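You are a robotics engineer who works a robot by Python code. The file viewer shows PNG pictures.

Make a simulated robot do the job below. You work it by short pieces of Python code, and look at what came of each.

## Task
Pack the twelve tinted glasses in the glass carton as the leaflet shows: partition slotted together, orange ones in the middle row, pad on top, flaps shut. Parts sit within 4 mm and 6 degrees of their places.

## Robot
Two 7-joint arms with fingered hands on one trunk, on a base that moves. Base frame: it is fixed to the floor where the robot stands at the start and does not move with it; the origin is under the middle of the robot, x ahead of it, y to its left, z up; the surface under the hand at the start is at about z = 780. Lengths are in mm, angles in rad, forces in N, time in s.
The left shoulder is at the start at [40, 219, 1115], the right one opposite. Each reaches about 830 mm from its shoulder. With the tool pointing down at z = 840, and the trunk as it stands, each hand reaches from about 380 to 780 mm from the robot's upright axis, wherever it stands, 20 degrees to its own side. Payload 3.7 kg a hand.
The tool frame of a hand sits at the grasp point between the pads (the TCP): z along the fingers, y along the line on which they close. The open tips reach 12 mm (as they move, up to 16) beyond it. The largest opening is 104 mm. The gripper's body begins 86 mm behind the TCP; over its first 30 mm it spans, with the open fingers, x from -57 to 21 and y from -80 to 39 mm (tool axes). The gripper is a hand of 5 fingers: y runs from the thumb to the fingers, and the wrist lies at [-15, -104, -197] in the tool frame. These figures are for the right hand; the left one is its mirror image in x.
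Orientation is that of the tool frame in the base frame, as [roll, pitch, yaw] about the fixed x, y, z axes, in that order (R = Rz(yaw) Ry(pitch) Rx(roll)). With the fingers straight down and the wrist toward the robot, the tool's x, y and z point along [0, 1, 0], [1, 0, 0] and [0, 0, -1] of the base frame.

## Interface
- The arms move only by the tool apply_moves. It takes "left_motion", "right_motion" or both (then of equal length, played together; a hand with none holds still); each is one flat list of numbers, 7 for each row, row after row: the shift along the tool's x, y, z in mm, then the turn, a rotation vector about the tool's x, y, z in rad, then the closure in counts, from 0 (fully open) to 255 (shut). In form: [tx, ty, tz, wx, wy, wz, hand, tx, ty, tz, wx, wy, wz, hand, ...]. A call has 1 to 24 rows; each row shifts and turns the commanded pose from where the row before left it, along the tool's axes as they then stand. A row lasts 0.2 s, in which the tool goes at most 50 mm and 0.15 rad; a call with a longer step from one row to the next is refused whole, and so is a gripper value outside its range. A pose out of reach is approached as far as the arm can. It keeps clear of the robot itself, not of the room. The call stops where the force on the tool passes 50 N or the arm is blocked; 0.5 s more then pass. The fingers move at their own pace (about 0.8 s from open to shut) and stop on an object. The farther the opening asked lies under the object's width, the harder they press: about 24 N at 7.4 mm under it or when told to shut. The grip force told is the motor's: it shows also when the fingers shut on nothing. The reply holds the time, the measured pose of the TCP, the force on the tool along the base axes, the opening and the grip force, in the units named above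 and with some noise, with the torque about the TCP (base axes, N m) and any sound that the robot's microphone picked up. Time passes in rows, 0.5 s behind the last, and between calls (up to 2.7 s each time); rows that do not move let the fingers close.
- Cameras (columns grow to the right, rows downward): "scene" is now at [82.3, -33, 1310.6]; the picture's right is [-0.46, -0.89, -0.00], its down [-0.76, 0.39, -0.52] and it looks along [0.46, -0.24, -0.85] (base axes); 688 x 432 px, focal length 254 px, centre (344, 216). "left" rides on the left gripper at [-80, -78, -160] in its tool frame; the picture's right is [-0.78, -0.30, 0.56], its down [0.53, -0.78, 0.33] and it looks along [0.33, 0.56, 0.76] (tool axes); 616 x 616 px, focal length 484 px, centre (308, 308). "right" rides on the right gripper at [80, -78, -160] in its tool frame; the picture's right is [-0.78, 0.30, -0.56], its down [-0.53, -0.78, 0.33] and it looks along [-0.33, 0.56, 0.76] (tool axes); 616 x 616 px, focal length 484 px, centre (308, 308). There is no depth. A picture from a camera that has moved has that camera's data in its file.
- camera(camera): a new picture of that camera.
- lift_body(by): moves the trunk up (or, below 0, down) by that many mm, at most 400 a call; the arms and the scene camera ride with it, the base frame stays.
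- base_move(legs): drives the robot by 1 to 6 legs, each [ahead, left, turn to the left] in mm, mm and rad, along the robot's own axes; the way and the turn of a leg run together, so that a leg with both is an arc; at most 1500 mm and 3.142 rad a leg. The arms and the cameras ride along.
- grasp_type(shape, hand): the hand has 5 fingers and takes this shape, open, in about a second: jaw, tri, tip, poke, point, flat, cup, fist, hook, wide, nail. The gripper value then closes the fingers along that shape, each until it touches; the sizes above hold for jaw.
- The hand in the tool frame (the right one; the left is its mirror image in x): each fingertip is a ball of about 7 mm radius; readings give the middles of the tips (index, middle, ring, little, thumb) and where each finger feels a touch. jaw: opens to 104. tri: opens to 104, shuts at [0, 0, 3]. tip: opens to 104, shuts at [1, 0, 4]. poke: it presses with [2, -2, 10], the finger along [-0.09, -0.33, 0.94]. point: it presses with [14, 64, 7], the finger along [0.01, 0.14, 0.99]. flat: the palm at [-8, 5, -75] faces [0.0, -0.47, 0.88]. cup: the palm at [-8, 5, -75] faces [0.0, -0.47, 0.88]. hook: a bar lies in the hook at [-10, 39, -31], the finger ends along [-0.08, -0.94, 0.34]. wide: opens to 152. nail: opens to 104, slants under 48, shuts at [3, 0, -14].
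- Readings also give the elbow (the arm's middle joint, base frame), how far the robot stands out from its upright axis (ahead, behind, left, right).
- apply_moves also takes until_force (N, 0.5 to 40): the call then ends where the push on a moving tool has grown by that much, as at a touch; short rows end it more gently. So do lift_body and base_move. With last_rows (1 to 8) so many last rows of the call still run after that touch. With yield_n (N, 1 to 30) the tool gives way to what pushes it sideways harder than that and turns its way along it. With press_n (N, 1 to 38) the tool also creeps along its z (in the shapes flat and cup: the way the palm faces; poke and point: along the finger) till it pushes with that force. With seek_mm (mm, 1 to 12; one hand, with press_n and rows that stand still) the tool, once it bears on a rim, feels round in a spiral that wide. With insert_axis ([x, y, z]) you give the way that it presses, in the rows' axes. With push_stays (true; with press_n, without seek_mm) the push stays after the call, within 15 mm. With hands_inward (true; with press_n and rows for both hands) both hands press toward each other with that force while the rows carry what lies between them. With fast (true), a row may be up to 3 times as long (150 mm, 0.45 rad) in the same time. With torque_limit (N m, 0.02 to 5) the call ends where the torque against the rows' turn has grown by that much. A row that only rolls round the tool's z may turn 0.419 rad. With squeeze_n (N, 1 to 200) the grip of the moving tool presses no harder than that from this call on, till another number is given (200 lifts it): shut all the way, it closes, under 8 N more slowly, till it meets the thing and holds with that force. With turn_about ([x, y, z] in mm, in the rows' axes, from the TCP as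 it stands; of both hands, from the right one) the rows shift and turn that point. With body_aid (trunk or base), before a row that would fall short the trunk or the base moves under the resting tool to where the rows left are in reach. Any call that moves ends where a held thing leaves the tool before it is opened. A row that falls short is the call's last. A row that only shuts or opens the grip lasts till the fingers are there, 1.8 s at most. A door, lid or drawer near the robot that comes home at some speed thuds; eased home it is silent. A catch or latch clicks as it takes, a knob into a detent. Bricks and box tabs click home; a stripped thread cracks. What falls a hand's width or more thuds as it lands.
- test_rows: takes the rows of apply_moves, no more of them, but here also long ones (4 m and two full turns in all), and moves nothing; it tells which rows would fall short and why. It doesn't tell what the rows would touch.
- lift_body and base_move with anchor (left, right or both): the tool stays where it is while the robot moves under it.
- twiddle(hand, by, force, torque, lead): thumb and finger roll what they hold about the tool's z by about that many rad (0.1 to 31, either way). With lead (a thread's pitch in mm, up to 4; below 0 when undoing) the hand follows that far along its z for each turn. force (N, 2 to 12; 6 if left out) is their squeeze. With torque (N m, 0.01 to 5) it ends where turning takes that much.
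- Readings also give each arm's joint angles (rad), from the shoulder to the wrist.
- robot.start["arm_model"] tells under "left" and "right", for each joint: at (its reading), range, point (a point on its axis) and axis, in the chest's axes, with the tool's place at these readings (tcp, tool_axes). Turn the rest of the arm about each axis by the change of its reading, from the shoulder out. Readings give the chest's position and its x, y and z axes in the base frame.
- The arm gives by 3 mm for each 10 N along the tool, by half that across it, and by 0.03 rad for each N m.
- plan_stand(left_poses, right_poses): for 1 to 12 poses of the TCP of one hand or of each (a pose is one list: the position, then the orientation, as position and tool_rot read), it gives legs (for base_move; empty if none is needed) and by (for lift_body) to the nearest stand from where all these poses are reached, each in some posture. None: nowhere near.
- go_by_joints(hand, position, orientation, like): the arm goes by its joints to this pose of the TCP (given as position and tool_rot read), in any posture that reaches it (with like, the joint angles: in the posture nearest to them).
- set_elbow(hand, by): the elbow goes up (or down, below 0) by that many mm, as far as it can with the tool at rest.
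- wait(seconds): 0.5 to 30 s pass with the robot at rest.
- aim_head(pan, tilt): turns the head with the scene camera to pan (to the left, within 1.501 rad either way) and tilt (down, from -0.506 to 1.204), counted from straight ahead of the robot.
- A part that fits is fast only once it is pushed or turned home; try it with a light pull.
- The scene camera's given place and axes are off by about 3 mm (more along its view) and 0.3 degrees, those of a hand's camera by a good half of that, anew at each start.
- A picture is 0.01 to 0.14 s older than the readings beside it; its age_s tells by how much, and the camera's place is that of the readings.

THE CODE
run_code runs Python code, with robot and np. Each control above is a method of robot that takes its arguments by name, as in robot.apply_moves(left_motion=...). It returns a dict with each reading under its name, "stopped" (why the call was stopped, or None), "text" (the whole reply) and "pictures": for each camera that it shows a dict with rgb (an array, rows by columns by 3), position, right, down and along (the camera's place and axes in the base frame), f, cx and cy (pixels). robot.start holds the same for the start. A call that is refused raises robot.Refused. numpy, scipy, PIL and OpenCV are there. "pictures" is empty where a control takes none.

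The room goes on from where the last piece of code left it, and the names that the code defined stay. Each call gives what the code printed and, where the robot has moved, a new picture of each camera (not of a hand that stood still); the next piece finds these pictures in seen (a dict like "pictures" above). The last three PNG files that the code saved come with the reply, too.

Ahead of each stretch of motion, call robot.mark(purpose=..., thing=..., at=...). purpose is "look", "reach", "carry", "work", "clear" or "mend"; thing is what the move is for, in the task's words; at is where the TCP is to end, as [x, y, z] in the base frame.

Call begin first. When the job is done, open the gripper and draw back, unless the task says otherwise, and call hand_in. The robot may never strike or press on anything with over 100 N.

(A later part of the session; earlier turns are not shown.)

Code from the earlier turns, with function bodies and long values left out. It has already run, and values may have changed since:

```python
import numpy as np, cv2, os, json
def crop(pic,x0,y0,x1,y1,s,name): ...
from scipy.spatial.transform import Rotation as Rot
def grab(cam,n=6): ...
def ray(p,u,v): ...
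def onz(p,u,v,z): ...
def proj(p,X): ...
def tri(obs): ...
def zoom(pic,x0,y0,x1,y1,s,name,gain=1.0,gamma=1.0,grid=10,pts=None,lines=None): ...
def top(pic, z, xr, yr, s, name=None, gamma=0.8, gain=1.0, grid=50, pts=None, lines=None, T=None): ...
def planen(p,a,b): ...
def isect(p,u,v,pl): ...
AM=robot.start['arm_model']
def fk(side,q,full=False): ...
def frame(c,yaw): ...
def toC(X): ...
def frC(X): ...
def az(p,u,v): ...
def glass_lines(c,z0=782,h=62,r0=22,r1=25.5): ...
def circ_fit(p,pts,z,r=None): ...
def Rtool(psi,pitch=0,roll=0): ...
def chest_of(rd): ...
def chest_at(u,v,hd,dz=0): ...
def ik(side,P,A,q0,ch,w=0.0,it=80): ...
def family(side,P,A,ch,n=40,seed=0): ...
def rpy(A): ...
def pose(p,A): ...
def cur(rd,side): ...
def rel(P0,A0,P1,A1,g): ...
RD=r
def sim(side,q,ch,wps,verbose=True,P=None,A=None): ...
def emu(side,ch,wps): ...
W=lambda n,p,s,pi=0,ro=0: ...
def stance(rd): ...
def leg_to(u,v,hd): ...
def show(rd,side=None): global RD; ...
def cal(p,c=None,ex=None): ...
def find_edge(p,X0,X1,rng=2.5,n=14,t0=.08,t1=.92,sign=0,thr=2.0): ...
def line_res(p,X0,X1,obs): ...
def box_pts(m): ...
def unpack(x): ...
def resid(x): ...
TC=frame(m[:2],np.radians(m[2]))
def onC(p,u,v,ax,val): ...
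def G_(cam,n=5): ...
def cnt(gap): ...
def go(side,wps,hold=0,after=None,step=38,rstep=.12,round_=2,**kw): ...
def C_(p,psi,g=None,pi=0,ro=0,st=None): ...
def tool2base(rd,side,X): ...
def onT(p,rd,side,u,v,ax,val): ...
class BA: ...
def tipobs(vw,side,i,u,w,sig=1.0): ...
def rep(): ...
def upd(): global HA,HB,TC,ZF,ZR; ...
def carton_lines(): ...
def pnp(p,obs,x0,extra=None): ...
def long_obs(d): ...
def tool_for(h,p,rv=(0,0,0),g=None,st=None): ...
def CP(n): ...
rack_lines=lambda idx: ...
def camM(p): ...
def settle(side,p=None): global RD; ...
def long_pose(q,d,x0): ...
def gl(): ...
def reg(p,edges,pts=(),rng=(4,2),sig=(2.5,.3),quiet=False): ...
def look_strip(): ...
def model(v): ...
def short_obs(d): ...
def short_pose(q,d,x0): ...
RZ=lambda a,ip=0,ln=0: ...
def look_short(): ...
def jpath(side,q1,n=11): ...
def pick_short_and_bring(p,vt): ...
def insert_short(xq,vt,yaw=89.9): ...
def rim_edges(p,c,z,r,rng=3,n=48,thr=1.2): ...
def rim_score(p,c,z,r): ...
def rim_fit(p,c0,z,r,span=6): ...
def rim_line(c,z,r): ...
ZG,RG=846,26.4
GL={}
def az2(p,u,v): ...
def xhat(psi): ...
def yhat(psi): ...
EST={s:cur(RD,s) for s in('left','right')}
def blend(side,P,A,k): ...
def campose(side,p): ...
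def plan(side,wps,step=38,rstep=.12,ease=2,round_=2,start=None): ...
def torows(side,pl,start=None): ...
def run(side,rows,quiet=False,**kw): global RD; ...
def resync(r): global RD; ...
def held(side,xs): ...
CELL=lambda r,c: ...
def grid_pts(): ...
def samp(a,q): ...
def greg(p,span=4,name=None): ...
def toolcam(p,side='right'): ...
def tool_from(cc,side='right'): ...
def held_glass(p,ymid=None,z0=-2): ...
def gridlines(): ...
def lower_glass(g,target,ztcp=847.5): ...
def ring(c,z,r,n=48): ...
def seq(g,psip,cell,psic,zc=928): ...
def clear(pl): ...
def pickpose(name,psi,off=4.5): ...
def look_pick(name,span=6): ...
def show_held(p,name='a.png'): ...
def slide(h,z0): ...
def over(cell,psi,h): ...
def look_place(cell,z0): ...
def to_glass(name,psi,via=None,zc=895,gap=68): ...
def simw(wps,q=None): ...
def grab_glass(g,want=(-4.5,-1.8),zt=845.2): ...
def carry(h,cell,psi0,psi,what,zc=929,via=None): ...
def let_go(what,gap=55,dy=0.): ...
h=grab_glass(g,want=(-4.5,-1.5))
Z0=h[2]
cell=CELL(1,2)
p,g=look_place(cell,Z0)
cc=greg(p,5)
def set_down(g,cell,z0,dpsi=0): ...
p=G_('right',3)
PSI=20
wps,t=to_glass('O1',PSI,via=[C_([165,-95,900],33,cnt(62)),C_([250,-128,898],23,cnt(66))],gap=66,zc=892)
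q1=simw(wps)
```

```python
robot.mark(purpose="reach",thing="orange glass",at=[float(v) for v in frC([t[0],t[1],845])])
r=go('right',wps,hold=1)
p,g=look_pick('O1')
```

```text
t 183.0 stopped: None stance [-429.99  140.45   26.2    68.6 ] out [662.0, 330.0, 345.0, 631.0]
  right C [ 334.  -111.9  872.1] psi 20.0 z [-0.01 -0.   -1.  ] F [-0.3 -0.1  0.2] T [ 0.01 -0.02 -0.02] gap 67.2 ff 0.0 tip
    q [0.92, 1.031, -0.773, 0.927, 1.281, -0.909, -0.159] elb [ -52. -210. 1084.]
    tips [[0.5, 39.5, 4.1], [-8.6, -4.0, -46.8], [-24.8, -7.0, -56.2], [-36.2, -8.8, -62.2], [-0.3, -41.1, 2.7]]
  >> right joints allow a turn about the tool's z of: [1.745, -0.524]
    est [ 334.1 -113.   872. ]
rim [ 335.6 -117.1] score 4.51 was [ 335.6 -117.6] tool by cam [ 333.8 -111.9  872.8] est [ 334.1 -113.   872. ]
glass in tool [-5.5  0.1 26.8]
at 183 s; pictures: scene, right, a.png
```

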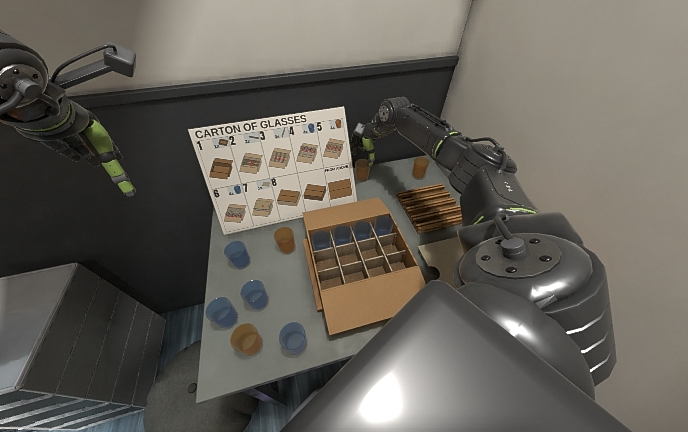

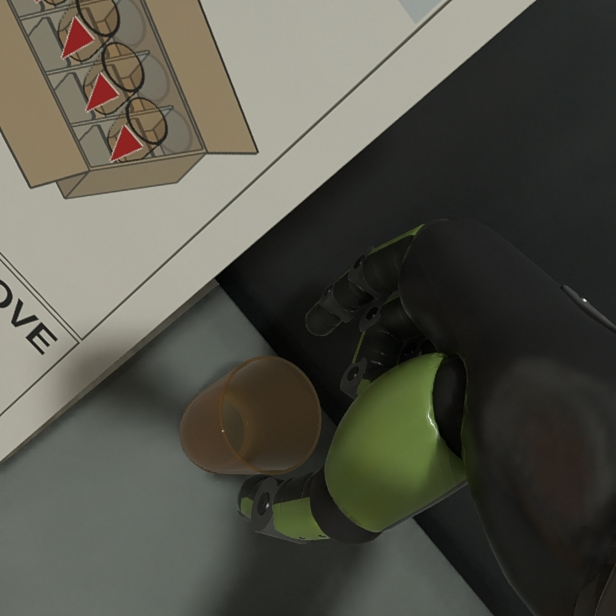

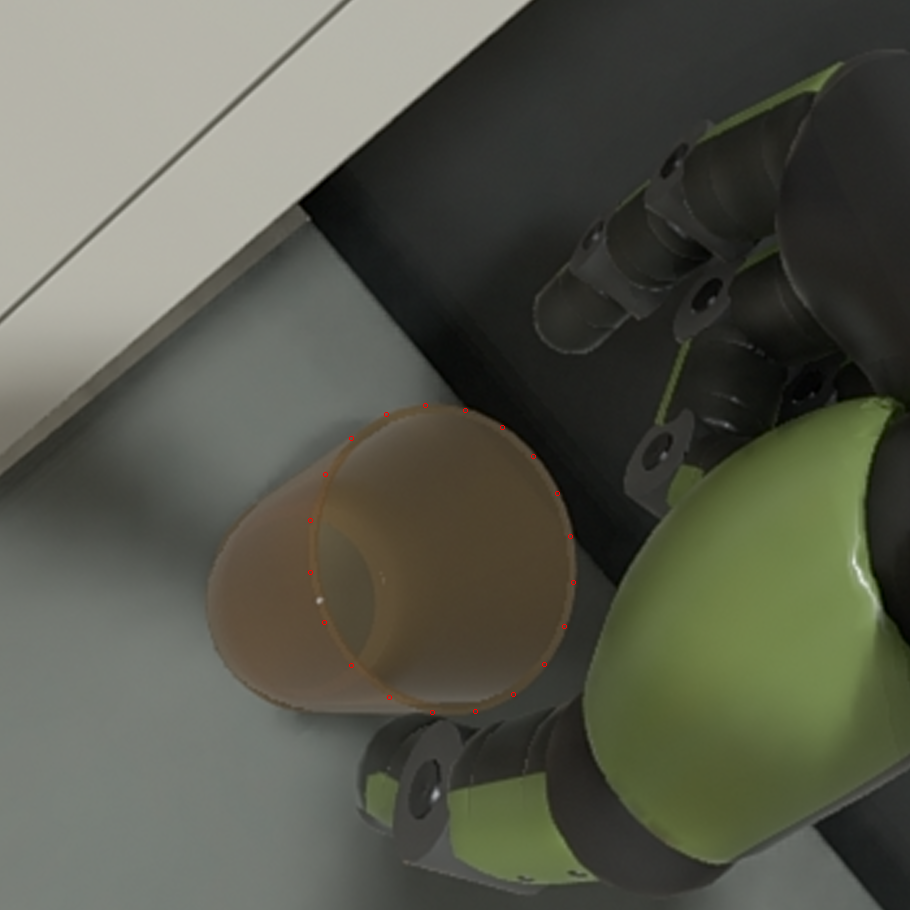

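```python
h=grab_glass(g,want=(-4.0,-1.5));Z0=h[2]
cell=CELL(0,1)
def carry(h,cell,psi0,psi,what,zc=929,via=None,minclear=12):
    t=over(cell,psi,h);P=toC(EST['right'][0])
    nx=toC(via[0][0])[:2] if via else t;pv=toC(via[-1][0])[:2] if via else P[:2]
    d0=nx-P[:2];d0/=np.linalg.norm(d0);d=t-pv;d/=np.linalg.norm(d)
    wps=[C_([P[0],P[1],885],psi0,255,st=18),C_([P[0]+6*d0[0],P[1]+6*d0[1],zc-3],psi0+.03*(psi-psi0),255)]+(via or [])+[C_([t[0]-15*d[0],t[1]-15*d[1],zc],psi-.04*(psi-psi0),255),C_([t[0],t[1],919],psi,255,st=14)]
    s=clear(plan('right',wps));print(s);simw(wps)
    if float(s.split()[1])<minclear: raise RuntimeError('leaflet')
    robot.mark(purpose="carry",thing=what,at=[float(v) for v in frC([t[0],t[1],848])])
    return go('right',wps,hold=2)
r=carry(h,cell,PSI,42,'orange glass to the middle row',via=[C_([205,-115,930],27,255)])
p,g=look_place(cell,Z0)
cc=greg(p,5)
for c in (1,2,3): print(c,rim_fit(cc,CELL(1,c),849.5,RG,5),CELL(1,c))
```

```text
down [ 336.6 -114.2  843.6] [-0.5, -0.2, 0.9] None
shut 45.2 7.7 [0.0, 27.3, 4.2] [-0.3, -32.2, 2.1] [[1.2, 23.4, 4.4], None, None, None, [-1.6, -26.5, 2.6]] [0.03, -0.11, -0.1]
z0 -1.6 held [-2.2 -2.4 -1.6] 4.4
leaflet 19 backwall 22 rightwall 198
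0          [ 0.95  1.02 -0.76  0.91  1.28 -0.93 -0.17] elb [ -47. -208. 1090.] vmin -208 err 0.0 marg 0.85
1          [ 0.99  1.08 -0.76  1.    1.27 -1.02 -0.13] elb [ -50. -219. 1105.] vmin -219 err 0.0 marg 0.91
2          [ 0.62  1.55 -0.77  1.65  1.47 -0.77  0.12] elb [-138. -311. 1173.] vmin -311 err 0.0 marg 0.86
3          [ 0.58  1.9  -1.    2.38  1.07 -0.52  0.63] elb [-198. -329. 1260.] vmin -329 err 0.0 marg 0.13
4          [ 0.59  1.88 -1.05  2.42  0.95 -0.52  0.71] elb [-196. -329. 1255.] vmin -329 err 0.0 marg 0.09
t 190.9 stopped: None stance [-430.15  140.83   26.2    65.7 ] out [662.0, 333.0, 344.0, 599.0]
  right C [  4.6 -28.1 919.8] psi 41.9 z [ 0.01  0.   -1.  ] F [-0.4 -0.9 -0.8] T [-0.05 -0.01  0.01] gap 44.8 ff 7.9 tip
    q [0.588, 1.895, -1.04, 2.424, 0.965, -0.522, 0.707] elb [-199. -329. 1256.]
    tips [[0.0, 27.3, 4.2], [-7.8, -2.1, -58.7], [-25.3, -4.2, -65.2], [-37.3, -4.3, -70.2], [-0.8, -32.8, 3.3]]
  >> left_mean force: [-0.01, -0.01, -0.04]
  >> right_mean force: [-0.14, 0.08, -0.51]
  >> right_touch: [[-0.1, 24.6, 3.3], -, -, -, [-0.7, -28.1, 2.1]]
  >> right joints allow a turn about the tool's z of: [0.175, 0.0]
    est [  3.6 -26.6 919.2]
greg n 222 score 0.47 e [-1.41  1.76 -1.14 -0.04 -0.01  0.04]
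tool by grid [  3.4 -26.2 916.8] est [  3.6 -26.6 919.2] held [-2.6 -1.6 -1.6] glass [  4.  -29.2 918.4] cell [  0.   -29.05] tilt [ 0. -0. -1.]
greg n 222 score 0.47 e [-1.41  1.76 -1.14 -0.04 -0.01  0.04]
1 (array([ 60.15, -25.8 ]), np.float64(2.701429347595151)) [ 58.65 -29.05]
2 (array([58.65, 30.15]), np.float64(4.7477457451499525)) [58.65 29.65]
3 (array([55.4, 88.1]), np.float64(4.753773906836263)) [58.65 88.35]
at 191 s; pictures: scene, right, a.png
```

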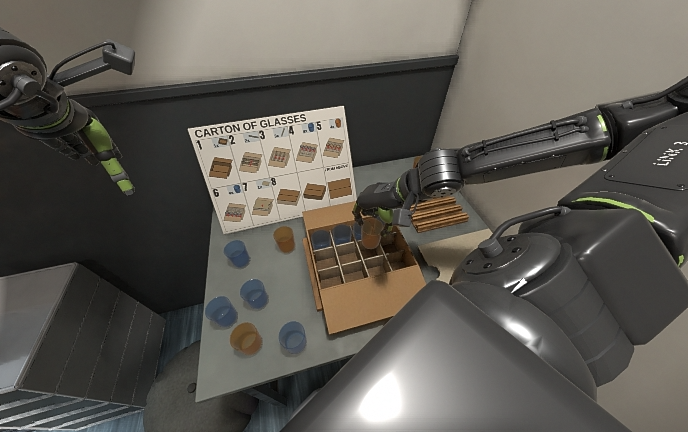

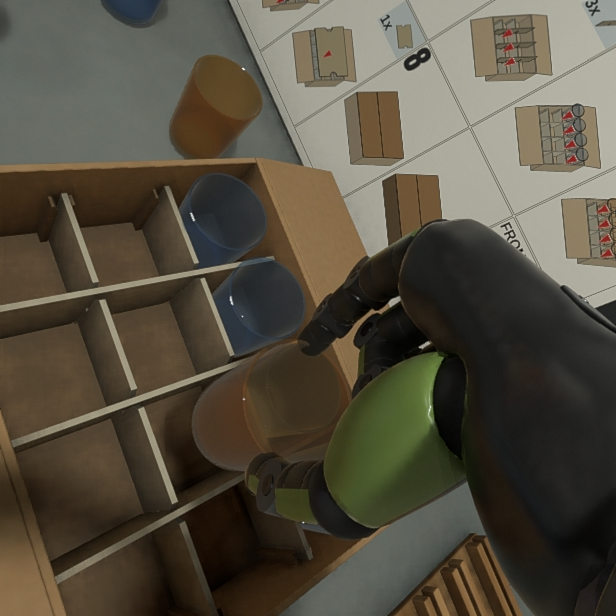

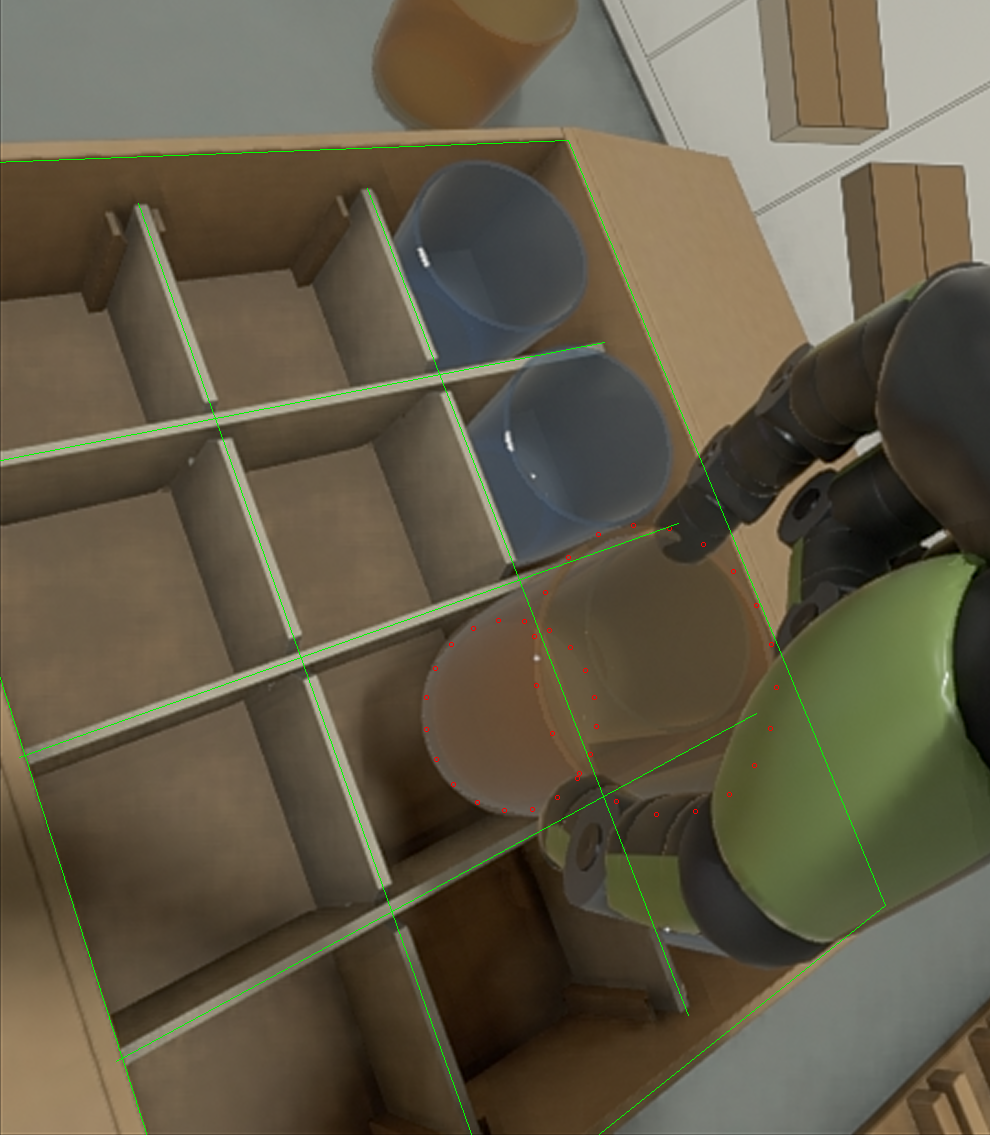

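```python
def zfix(g,P,A,w=.65):
    ray=TC[:3,:3].T@A@np.array([-84,76,225.]);ray/=-ray[2]
    dz=(toC(P)[2]-np.mean([EST['right'][0][2],RD['right_position'][2]]))*w
    return g+ray*dz
P,A=tool_from(cc);g2=zfix(g,P,A);print(g2)
r=set_down(g2,cell+[-.2,0],Z0);r=let_go('orange glass in the middle row',55)
p=G_('right',3);zoom(p,100,220,420,540,3,'b.png',gamma=.75,grid=0)
PSI=8;wps,t=to_glass('O2',PSI,gap=68,zc=893)
print(clear(plan('right',wps)));q1=simw(wps)
```

```text
[  3.07 -29.11 920.14]
mid [  0.4 -26.3 862.7] [0.3, 0.3, 0.0]
t 194.1 stopped: stopped in row 5 (right hand): the force on the tool changed by as much as was asked; the commanded pose now lies on the row's line, as far along as the tool got stance [-430.26  140.91   26.2    65.7 ] out [662.0, 333.0, 344.0, 605.0]
  right C [  0.7 -25.8 847.7] psi 41.9 z [ 0.01  0.   -1.  ] F [0.5 0.4 1.5] T [ 0.02 -0.03  0.02] gap 45.3 ff 8.0 tip
    q [0.592, 1.735, -1.267, 2.34, 0.541, -0.497, 0.955] elb [-173. -328. 1211.]
    tips [[0.0, 27.3, 4.2], [-7.8, -2.1, -58.7], [-25.0, -4.1, -65.9], [-37.3, -4.3, -70.2], [-0.8, -32.8, 3.3]]
  >> right_touch: [[-0.5, 24.4, 4.9], -, -, -, [-0.9, -27.0, 1.9]]
  >> right joints allow a turn about the tool's z of: [2.094, -0.175]
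  >> stopped in row 5 (right hand): the force on the tool changed by as much as was asked; the commanded pose now lies on the row's line, as far along as the tool got
    est [  0.7 -25.8 847.7]
low [  0.7 -25.8 847.7] aim z 846.6 [0.5 0.4 1.5] [[-0.5, 24.4, 4.9], None, None, None, [-0.9, -27.0, 1.9]] stopped in row 5 (right hand): the force on the tool changed by as much as was asked; the commanded pose now lies on the row's line, as far along as the tool got
open 55.2 [-0.4, 35.2, 4.6] [-0.7, -36.6, 3.7] None [0.3, -0.3, -0.1]
leaflet 76 backwall 76 rightwall 34
0          [ 0.59  1.76 -1.25  2.35  0.58 -0.49  0.93] elb [-175. -327. 1216.] vmin -327 err 0.0 marg 0.16
1          [ 0.59  1.82 -1.17  2.39  0.73 -0.5   0.85] elb [-185. -329. 1233.] vmin -329 err 0.0 marg 0.12
2          [ 0.78  1.29 -0.69  0.72  1.62 -0.89 -0.43] elb [ -93. -271. 1118.] vmin -329 err 0.0 marg 0.17
3          [ 0.75  1.26 -0.69  0.68  1.64 -0.85 -0.47] elb [ -90. -266. 1109.] vmin -269 err 0.0 marg 0.65
at 196 s; pictures: scene, right, b.png
```

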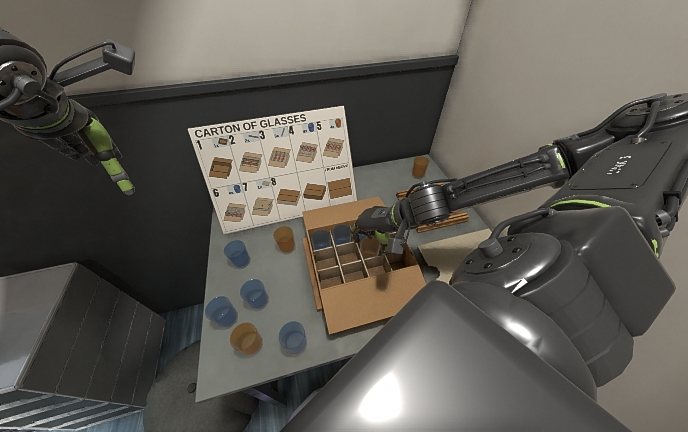

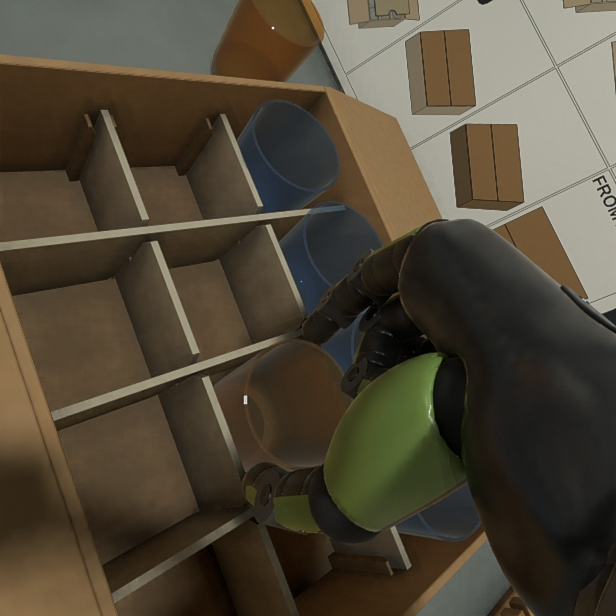

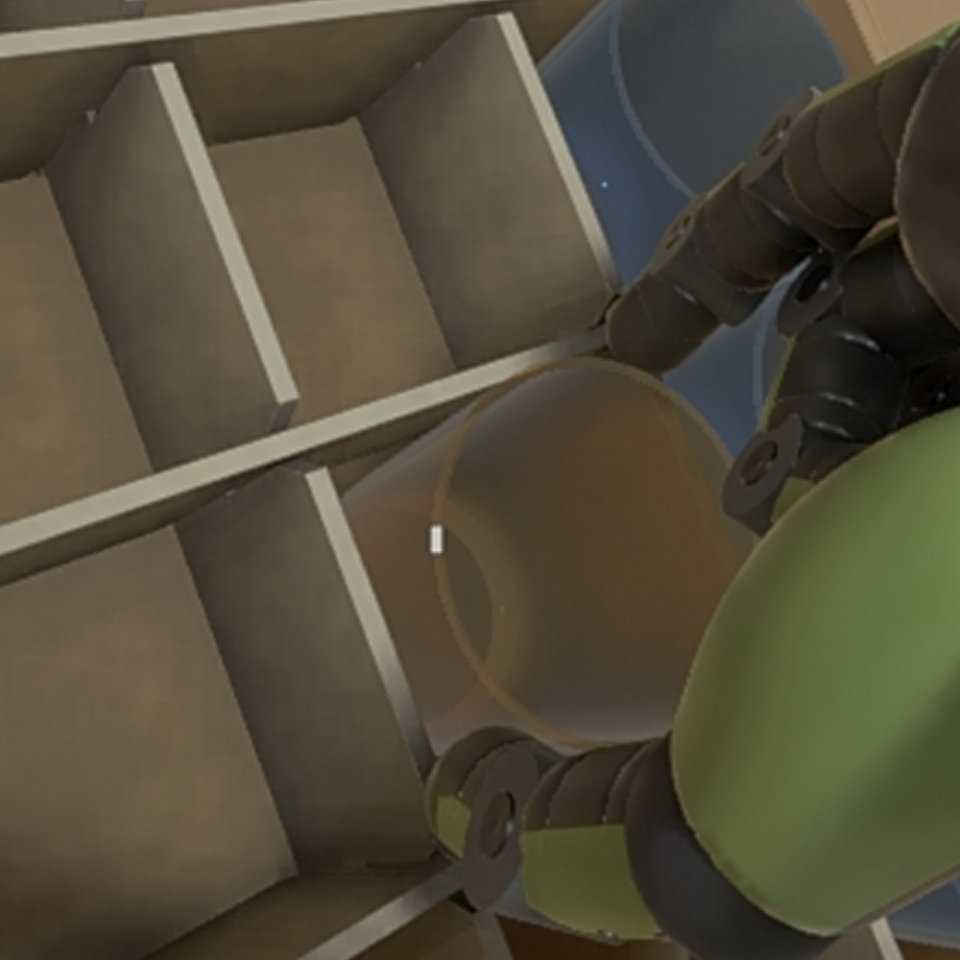

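```python
PSI=3;wps,t=to_glass('O2',PSI,gap=68,zc=893);print(clear(plan('right',wps)))
robot.mark(purpose="reach",thing="orange glass",at=[float(v) for v in frC([t[0],t[1],845])])
r=go('right',wps,hold=1)
p,g=look_pick('O2')
SB=G_('scene',6);zoom(cal(SB),280,170,500,330,5,'b.png',gamma=.8,grid=20)
```

```text
leaflet 78 backwall 74 rightwall 47
t 200.4 stopped: None stance [-430.21  139.3    26.2    64.6 ] out [662.0, 332.0, 344.0, 797.0]
  right C [ 291.  -314.2  874.6] psi 3.3 z [-0.  0. -1.] F [-0.9  0.5  0.1] T [-0.01  0.01  0.02] gap 66.1 ff 0.0 tip
    q [0.691, 1.288, -0.66, 0.78, 1.548, -0.822, -0.274] elb [-100. -275. 1112.]
    tips [[-0.7, 41.8, 4.5], [-7.2, -3.9, -47.5], [-24.8, -7.3, -56.0], [-35.6, -8.9, -61.4], [-1.5, -42.3, 2.8]]
  >> right joints allow a turn about the tool's z of: [1.571, -0.175]
    est [ 290.8 -316.1  872.6]
rim [ 292.7 -320.9] score 4.53 was [ 291.  -321.2] tool by cam [ 291.3 -316.8  872.2] est [ 290.8 -316.1  872.6]
glass in tool [-4.3  1.3 26.2]
at 200 s; pictures: scene, right, a.png, b.png
```

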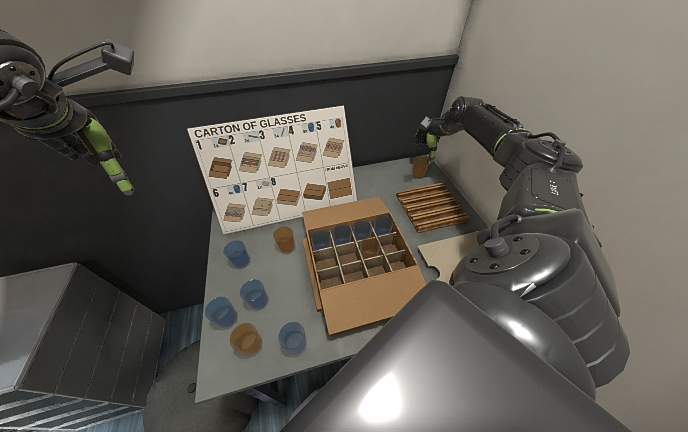

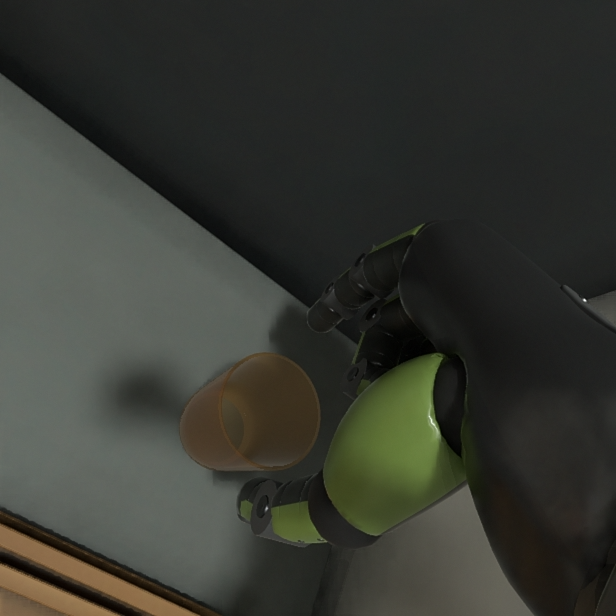

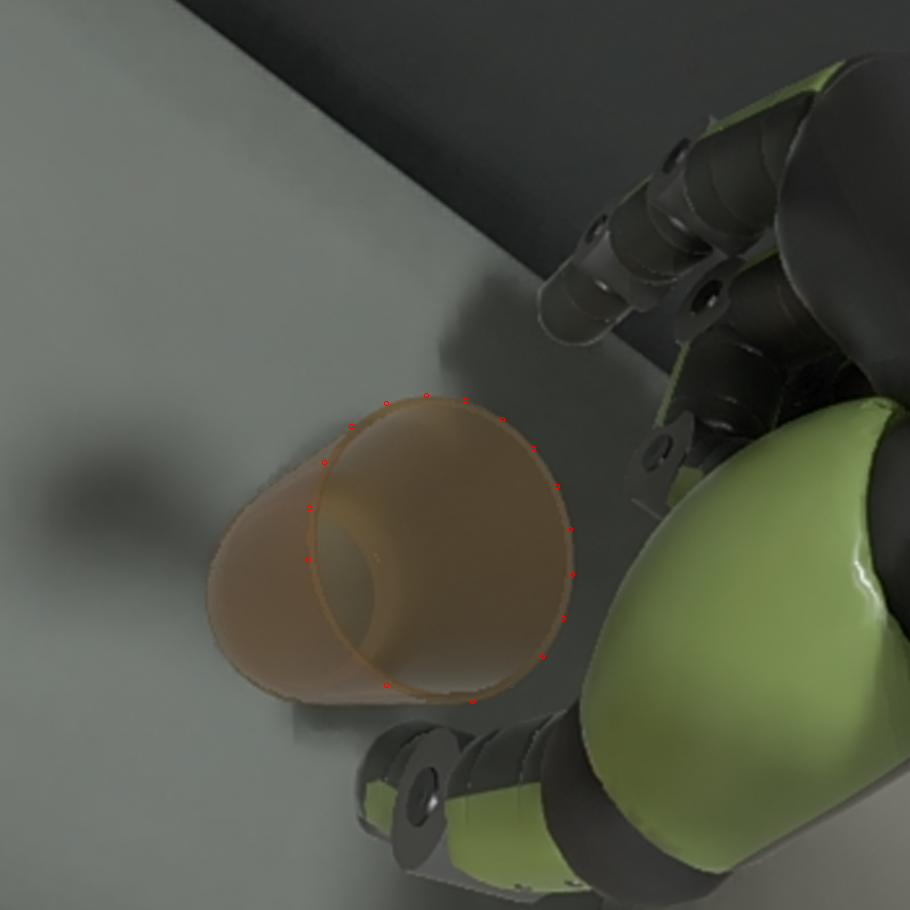

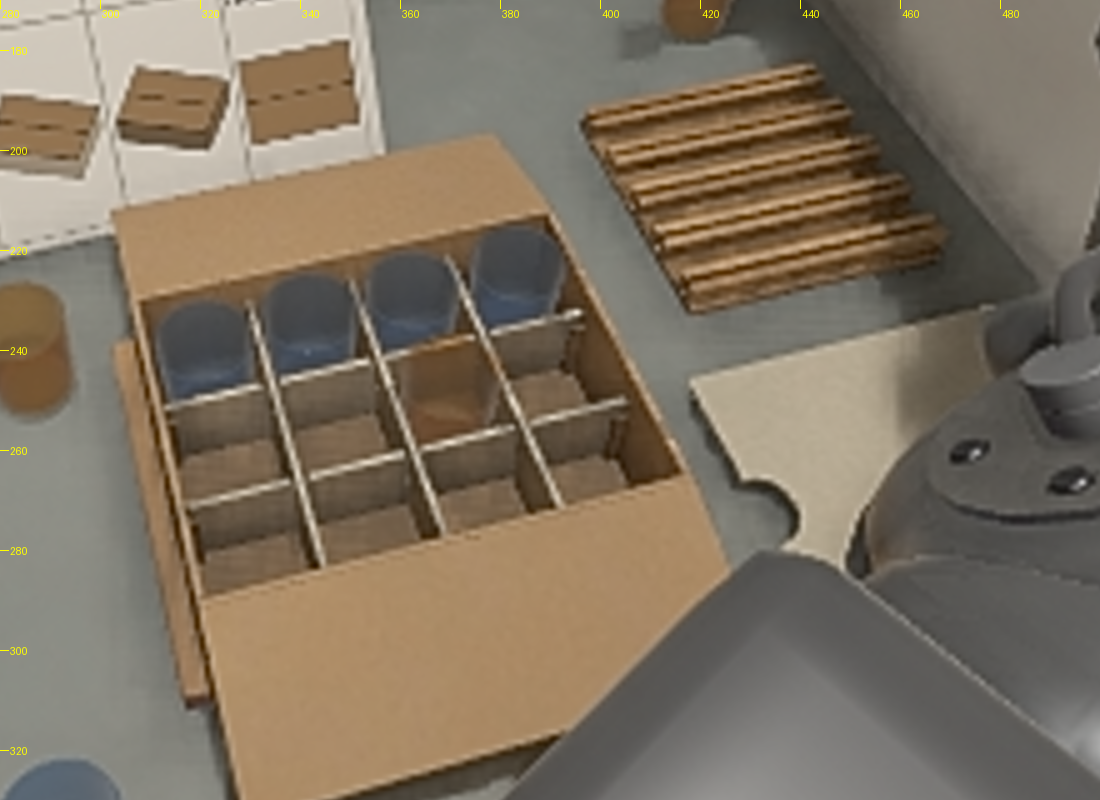

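```python
def look_place(cell,z0,others=()):
    p=G_('right',4);cc=greg(p,5);P,A=tool_from(cc);h=slide(held_glass(p)[0],z0);g=toC(P+A@h);g2=zfix(g,P,A)
    print('tool by grid',toC(P).round(1),'est',toC(EST['right'][0]).round(1),'held',h.round(1),'glass',g.round(1),'->',g2.round(1),'cell',cell,'tilt',(TC[:3,:3].T@A[:,2]).round(3))
    for rc in others:
        f,s=rim_fit(cc,CELL(*rc),849,RG,5);print('  ',rc,(f-CELL(*rc)).round(1),'%.1f'%s)
    th=np.linspace(0,2*np.pi,20,endpoint=False)
    pts=[np.stack([h[0]+r_*np.cos(th),h[1]+r_*np.sin(th),np.full_like(th,z_)],1)@A.T+P for r_,z_ in((RG,h[2]),(21.3,h[2]+61))]
    zoom(cc,0,100,450,616,2.0,'a.png',gamma=.75,grid=0,lines=gridlines(),pts=np.concatenate(pts));return p,g2
h=grab_glass(g,want=(-4.0,-1.5));Z0=h[2]
cell=CELL(0,2);OFF=np.array([1.8,-.3])
r=carry(h,cell,PSI,47,'orange glass to the middle row')
p,g=look_place(cell,Z0,[(0,1),(1,2),(1,3)])
```

```text
down [ 294.6 -315.7  846. ] [0.6, -0.5, -0.6] None
shut 44.7 7.8 [-0.2, 29.2, 4.7] [0.8, -32.1, 2.7] [[1.0, 23.2, 3.8], None, None, None, [-0.3, -26.2, 1.6]] [-0.2, 0.07, 0.02]
z0 -0.3 held [-4.1 -1.  -0.3] 4.3
leaflet 70 backwall 71 rightwall 47
0          [ 0.74  1.28 -0.66  0.76  1.51 -0.86 -0.27] elb [ -94. -272. 1112.] vmin -272 err 0.0 marg 0.69
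1          [ 0.78  1.34 -0.65  0.85  1.5  -0.93 -0.23] elb [-102. -283. 1129.] vmin -283 err 0.0 marg 0.76
2          [ 0.46  1.71 -0.76  2.42  1.02 -0.73  0.69] elb [-161. -323. 1213.] vmin -325 err 0.0 marg 0.09
3          [ 0.44  1.66 -0.77  2.44  0.95 -0.76  0.71] elb [-153. -320. 1197.] vmin -320 err 0.0 marg 0.07
t 208.5 stopped: None stance [-430.41  141.19   26.2    68.6 ] out [662.0, 331.0, 344.0, 607.0]
  right C [ -0.8  31.7 917.2] psi 47.0 z [ 0. -0. -1.] F [ 1.1 -0.3  0.1] T [ 0.   -0.02  0.02] gap 44.1 ff 7.7 tip
    q [0.508, 1.655, -0.845, 2.447, 0.93, -0.763, 0.716] elb [-157. -319. 1197.]
    tips [[-0.2, 29.2, 4.7], [-8.0, -1.7, -59.0], [-25.4, -4.9, -64.9], [-36.0, -5.5, -71.1], [0.5, -31.6, 2.6]]
  >> left_mean force: [0.06, -0.22, 0.49]
  >> right_mean force: [-0.31, 0.22, -0.7]
  >> right_touch: [[0.3, 24.3, 4.0], -, -, -, [-0.1, -26.0, 2.6]]
  >> right joints allow a turn about the tool's z of: [0.175, -3.84]
    est [ -0.6  32.6 918.6]
greg n 172 score 0.44 e [-1.75  0.87 -1.87  0.02  0.01 -0.1 ]
tool by grid [ -2.9  32.5 915.9] est [ -0.6  32.6 918.6] held [-4.5 -0.6 -0.3] glass [ -0.1  29.  916.3] -> [ -0.7  29.  917.6] cell [ 0.   29.65] tilt [-0.   -0.01 -1.  ]
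   (0, 1) [ 0.8 -0.5] 3.6
   (1, 2) [-3.5  1. ] 2.6
   (1, 3) [-3.2  0.2] 4.1
at 208 s; pictures: scene, right, a.png
```

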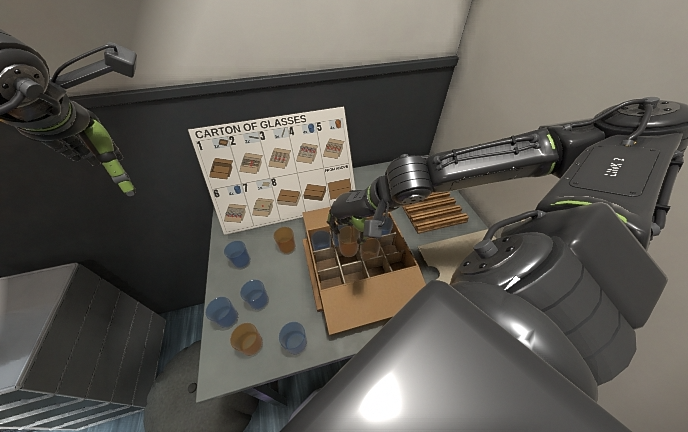

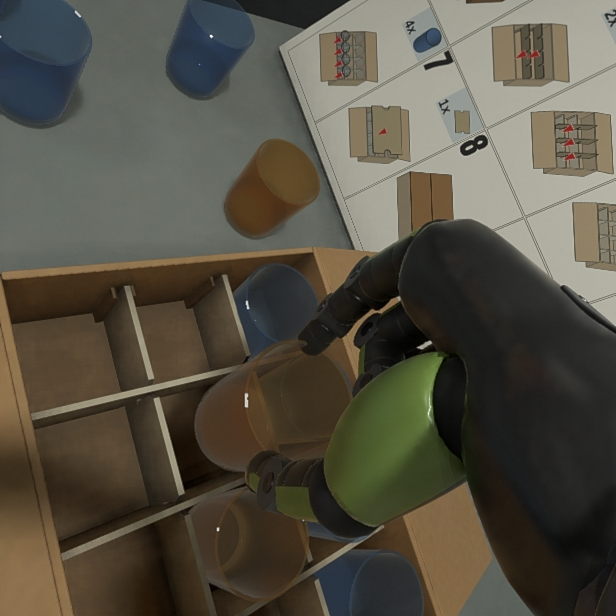

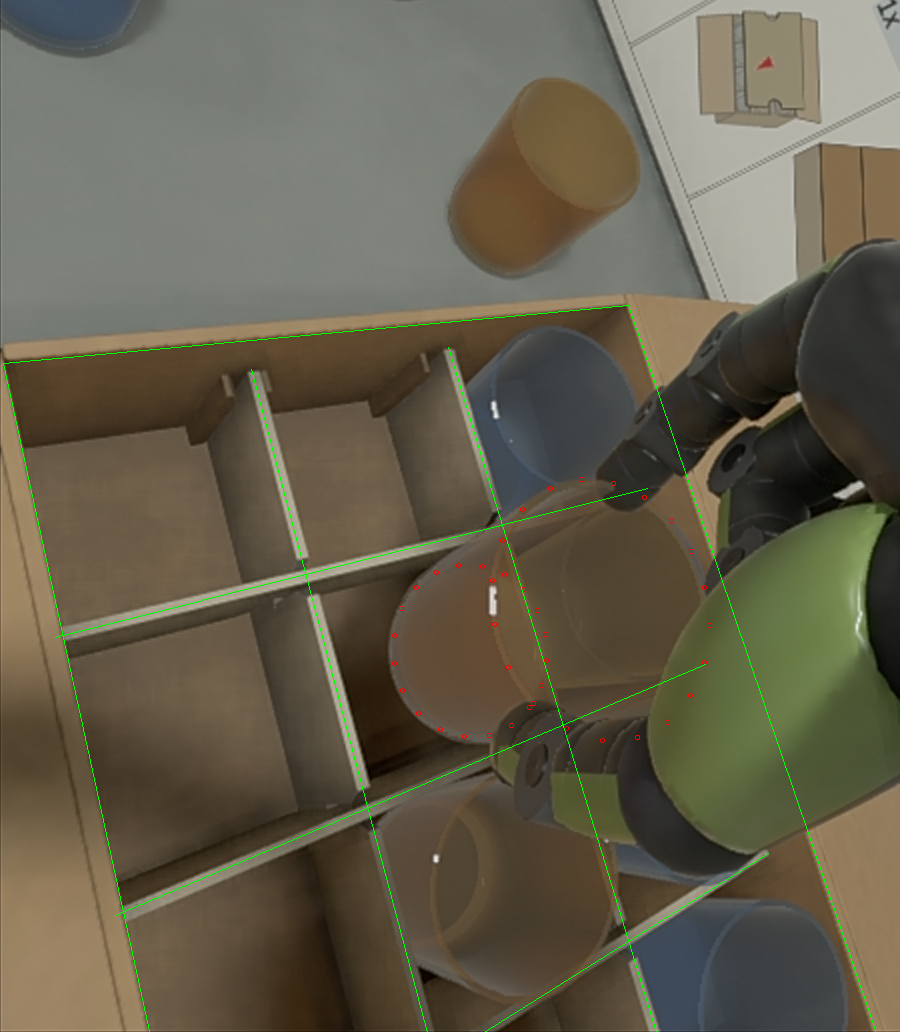

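```python
r=set_down(g,cell+[-.2,0],Z0);r=let_go('orange glass in the middle row',55)
p=G_('right',3);zoom(p,100,220,420,540,2.5,'b.png',gamma=.75,grid=0)
print(np.array(AM['right']['range']).round(2).tolist())
q=np.array(RD['right_joint angles'])
q1=sim('right',q,chest_of(RD),[W('up',[0,32,890],47)])
chA=chest_at(-510,182,18.3,69)
plan6=[('O3',120,(0,3),142),('O4',85,(0,0),38),('B8',125,(-1,0),135),('B6',70,(-1,3),45),('B4',110,(-1,1),125),('B7',110,(-1,2),128)]
qq=q1
for n,a,rc,b in plan6:
    print(n,rc);qq=sim('right',qq,chA,seq(GL[n],a,CELL(*rc),b,924))
```

```text
mid [  0.5  33.4 859.4] [-0.6, -0.2, -0.6]
t 211.6 stopped: stopped in row 5 (right hand): the force on the tool changed by as much as was asked; the commanded pose now lies on the row's line, as far along as the tool got stance [-430.62  141.26   26.2    68.6 ] out [662.0, 331.0, 344.0, 605.0]
  right C [ -0.5  33.4 847.8] psi 47.1 z [-0.   -0.01 -1.  ] F [1.6 0.4 1.1] T [0.02 0.01 0.  ] gap 44.4 ff 8.2 tip
    q [0.393, 1.531, -0.953, 2.346, 0.641, -0.695, 0.817] elb [-140. -313. 1156.]
    tips [[0.5, 27.4, 3.8], [-8.0, -1.7, -59.0], [-25.4, -4.9, -64.9], [-36.0, -5.5, -71.1], [0.1, -32.0, 2.5]]
  >> right_touch: [[-0.3, 24.2, 4.0], -, -, -, [-0.7, -26.3, 2.8]]
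  >> right joints allow a turn about the tool's z of: [2.094, -0.175]
  >> stopped in row 5 (right hand): the force on the tool changed by as much as was asked; the commanded pose now lies on the row's line, as far along as the tool got
    est [ -0.5  33.4 847.8]
low [ -0.5  33.4 847.8] aim z 847.9 [1.6 0.4 1.1] [[-0.3, 24.2, 4.0], None, None, None, [-0.7, -26.3, 2.8]] stopped in row 5 (right hand): the force on the tool changed by as much as was asked; the commanded pose now lies on the row's line, as far along as the tool got
open 56.0 [-0.4, 35.0, 4.6] [-0.1, -36.2, 3.0] None [0.1, -0.7, -0.1]
[[-1.15, 2.97], [-0.4, 2.57], [-2.57, 2.57], [0.03, 2.51], [-2.86, 2.86], [-2.01, 2.01], [-3.0, 3.0]]
up         [ 0.45  1.61 -0.9   2.4   0.81 -0.71  0.76] elb [-149. -316. 1186.] vmin -316 err 0.0 marg 0.11
O3 (0, 3)
h          [ 1.23  0.42 -0.96  0.72  1.67 -1.62 -1.55] elb [-100.  -31. 1096.] vmin -307 err 0.0 marg 0.16
pick       [ 1.17  0.36 -0.98  0.58  1.65 -1.55 -1.68] elb [-106.  -15. 1077.] vmin -27 err 0.0 marg 0.41
up         [ 1.26  0.43 -0.96  0.75  1.68 -1.65 -1.51] elb [ -98.  -34. 1103.] vmin -34 err 0.0 marg 0.36
over       [ 1.06  0.77 -0.92  1.34  1.81 -1.82 -1.6 ] elb [-136. -145. 1078.] vmin -145 err 0.0 marg 0.19
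set        [ 0.95  0.74 -0.96  1.25  1.74 -1.71 -1.74] elb [-145. -138. 1051.] vmin -144 err 0.0 marg 0.22
up         [ 1.01  0.76 -0.93  1.31  1.78 -1.77 -1.66] elb [-140. -143. 1066.] vmin -143 err 0.0 marg 0.24
O4 (0, 0)
h          [ 0.87  0.6  -1.04  2.08  1.05 -1.25  0.08] elb [-150. -101. 1016.] vmin -156 err 0.0 marg 0.31
pick       [ 0.76  0.6  -1.1   2.    0.95 -1.13  0.01] elb [-169. -108.  994.] vmin -108 err 0.0 marg 0.46
up         [ 0.91  0.59 -1.02  2.09  1.08 -1.29  0.1 ] elb [-144.  -98. 1024.] vmin -106 err 0.0 marg 0.42
over       [ 0.5   1.71 -0.81  1.97  1.59 -0.6  -0.04] elb [-307. -313. 1216.] vmin -313 err 0.0 marg 0.28
set        [ 0.41  1.58 -0.9   1.89  1.42 -0.46  0.  ] elb [-290. -309. 1178.] vmin -312 err 0.0 marg 0.55
up         [ 0.46  1.66 -0.86  1.94  1.51 -0.53 -0.02] elb [-300. -312. 1201.] vmin -312 err 0.0 marg 0.57
B8 (-1, 0)
h          [ 0.84  0.8  -0.95  2.05  1.62 -1.37 -0.81] elb [-166. -161. 1036.] vmin -311 err 0.0 marg 0.40
pick       [ 0.73  0.79 -1.01  1.97  1.53 -1.28 -0.92] elb [-181. -163. 1016.] vmin -163 err 0.0 marg 0.48
up         [ 0.87  0.8  -0.93  2.07  1.65 -1.4  -0.78] elb [-160. -159. 1044.] vmin -163 err 0.0 marg 0.45
over       [ 0.74  1.31 -0.75  1.59  2.01 -1.74 -1.79] elb [-239. -277. 1124.] vmin -277 err 0.0 marg 0.27
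set        [ 0.63  1.25 -0.81  1.5   1.93 -1.61 -1.91] elb [-237. -269. 1099.] vmin -276 err 0.0 marg 0.30
up         [ 0.68  1.29 -0.78  1.56  1.98 -1.68 -1.84] elb [-239. -275. 1114.] vmin -275 err 0.0 marg 0.33
B6 (-1, 3)
h          [ 0.92  0.64 -0.99  1.88  1.04 -1.2   0.12] elb [-144. -112. 1031.] vmin -272 err 0.0 marg 0.38
pick       [ 0.82  0.63 -1.04  1.8   0.96 -1.08  0.07] elb [-159. -114. 1009.] vmin -114 err 0.0 marg 0.66
up         [ 0.95  0.64 -0.98  1.89  1.07 -1.24  0.14] elb [-139. -110. 1039.] vmin -114 err 0.0 marg 0.62
over       [ 0.66  1.24 -0.79  2.29  1.   -1.09  0.52] elb [-234. -267. 1099.] vmin -267 err 0.0 marg 0.23
set        [ 0.5   1.18 -0.88  2.19  0.79 -0.93  0.53] elb [-243. -262. 1073.] vmin -266 err 0.0 marg 0.25
up         [ 0.58  1.22 -0.83  2.25  0.9  -1.01  0.53] elb [-238. -266. 1089.] vmin -266 err 0.0 marg 0.26
B4 (-1, 1)
h          [ 1.27  0.18 -0.99  0.62  1.59 -1.42 -1.29] elb [-104.   46. 1100.] vmin -253 err 0.1 marg 0.32
pick       [ 1.22  0.1  -0.99  0.44  1.59 -1.35 -1.44] elb [-113.   66. 1084.] vmin 50 err 0.0 marg 0.41
up         [ 1.29  0.19 -0.99  0.65  1.6  -1.44 -1.26] elb [-101.   42. 1108.] vmin 42 err 0.0 marg 0.49
over       [ 0.75  1.26 -0.76  1.7   2.   -1.58 -1.51] elb [-231. -269. 1114.] vmin -269 err 0.0 marg 0.43
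set        [ 0.63  1.2  -0.82  1.62  1.92 -1.45 -1.64] elb [-231. -261. 1089.] vmin -268 err 0.0 marg 0.46
up         [ 0.69  1.24 -0.79  1.67  1.96 -1.52 -1.57] elb [-232. -267. 1104.] vmin -267 err 0.0 marg 0.49
B7 (-1, 2)
h          [ 1.04  0.37 -1.04  1.5   1.44 -1.3  -0.68] elb [-121.  -23. 1040.] vmin -260 err 0.0 marg 0.51
pick       [ 0.96  0.36 -1.08  1.42  1.4  -1.22 -0.77] elb [-135.  -23. 1016.] vmin -23 err 0.0 marg 0.73
up         [ 1.07  0.37 -1.03  1.51  1.46 -1.33 -0.65] elb [-117.  -21. 1049.] vmin -23 err 0.0 marg 0.67
over       [ 0.83  1.11 -0.79  1.72  1.92 -1.6  -1.39] elb [-201. -237. 1089.] vmin -237 err 0.0 marg 0.41
set        [ 0.7   1.06 -0.85  1.64  1.83 -1.48 -1.52] elb [-207. -231. 1065.] vmin -236 err 0.0 marg 0.44
up         [ 0.77  1.09 -0.82  1.69  1.88 -1.54 -1.45] elb [-204. -236. 1079.] vmin -236 err 0.0 marg 0.47
at 213 s; pictures: scene, right, b.png
```

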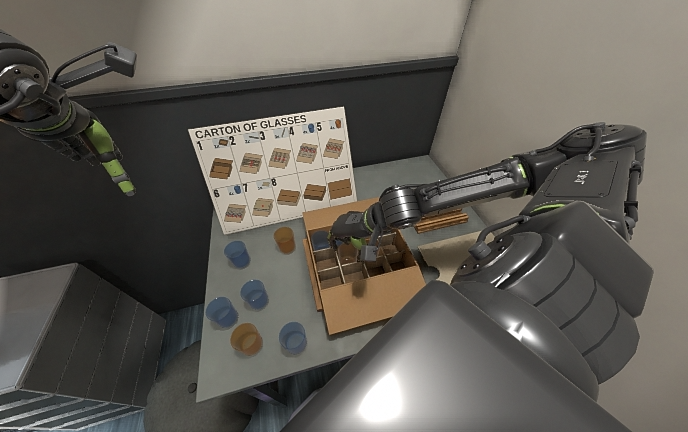

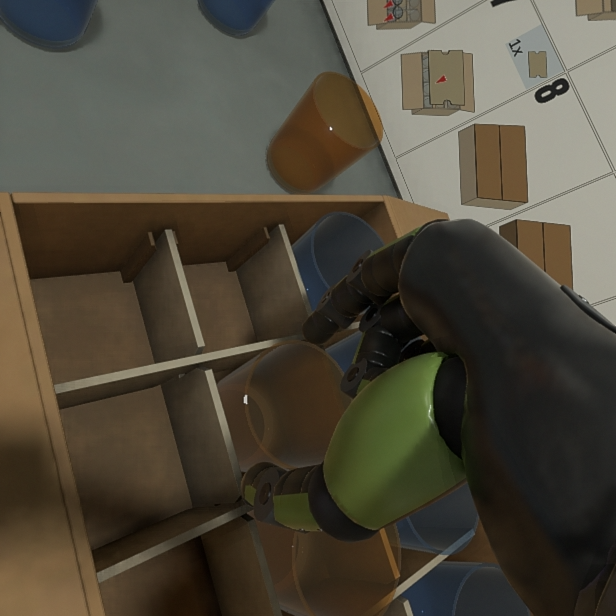

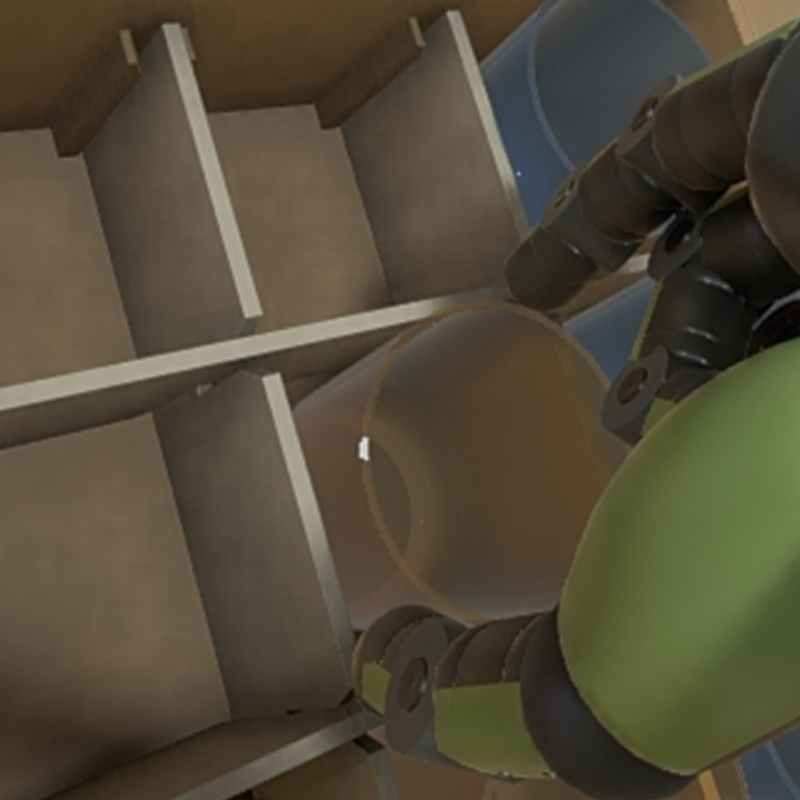

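```python
P,A=EST['right']
r=go('right',[(P+[0,0,10],A,None,7),(P+[0,0,48],A,None,22)],round_=1,quiet=True)
g=GL['O3'];robot.mark(purpose="reach",thing="orange glass",at=[float(v) for v in frC([g[0],g[1],845])])
r=robot.base_move(legs=[leg_to(-505,182,18.3)]);resync(r);show(r)
PSI=115;t=pickpose('O3',PSI)
wps=[C_([t[0]-25,t[1]-22,898],PSI-8,cnt(68)),C_([t[0],t[1],872],PSI,cnt(68),st=14)]
print(clear(plan('right',wps)));simw(wps)
rows=torows('right',plan('right',wps+[C_([t[0],t[1],845],PSI)]))
print(len(rows),robot.test_rows(right_motion=[float(v) for r_ in rows[:24] for v in r_])['text'].split('fingertips')[0][:600])
```

```text
t 216.2 stopped: None stance [-507.07  181.69   18.38   68.2 ] out [662.0, 331.0, 345.0, 605.0]
  left C [  45.4  376.7 1117.4] psi 18.4 z [-0. -0. -1.] F [-0.2  0.6 -0.7] T [0.02 0.03 0.02] gap 104.1 ff 0.1 jaw
    q [1.763, 0.246, -1.414, 1.363, -2.009, 1.518, -2.047] elb [-270.  553. 1244.]
    tips [[-6.8, 58.2, 3.1], [11.0, 57.8, 3.9], [28.1, 60.0, 0.7], [43.1, 57.1, -19.6], [-0.3, -58.9, 1.8]]
  right C [-94.3  16.8 896.6] psi 39.1 z [ 0.   -0.01 -1.  ] F [ 0.3  0.2 -0.3] T [ 0.03 -0.01  0.  ] gap 56.0 ff 0.1 tip
    q [0.464, 1.616, -0.874, 2.419, 0.838, -0.744, 0.747] elb [-287. -311. 1185.]
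    tips [[-0.4, 35.0, 4.6], [-7.9, -3.9, -47.2], [-24.8, -6.7, -56.1], [-35.9, -9.5, -62.1], [-0.1, -36.2, 3.0]]
leaflet 100 backwall 199 rightwall 309
0          [ 1.06  0.65 -0.9   1.19  1.67 -1.45 -1.18] elb [-123. -109. 1065.] vmin -307 err 0.0 marg 0.15
1          [ 1.14  0.47 -0.95  0.83  1.65 -1.52 -1.46] elb [-106.  -50. 1072.] vmin -92 err 0.0 marg 0.48
16 every row is in reach
right
at 216 s; pictures: scene, right, left
```

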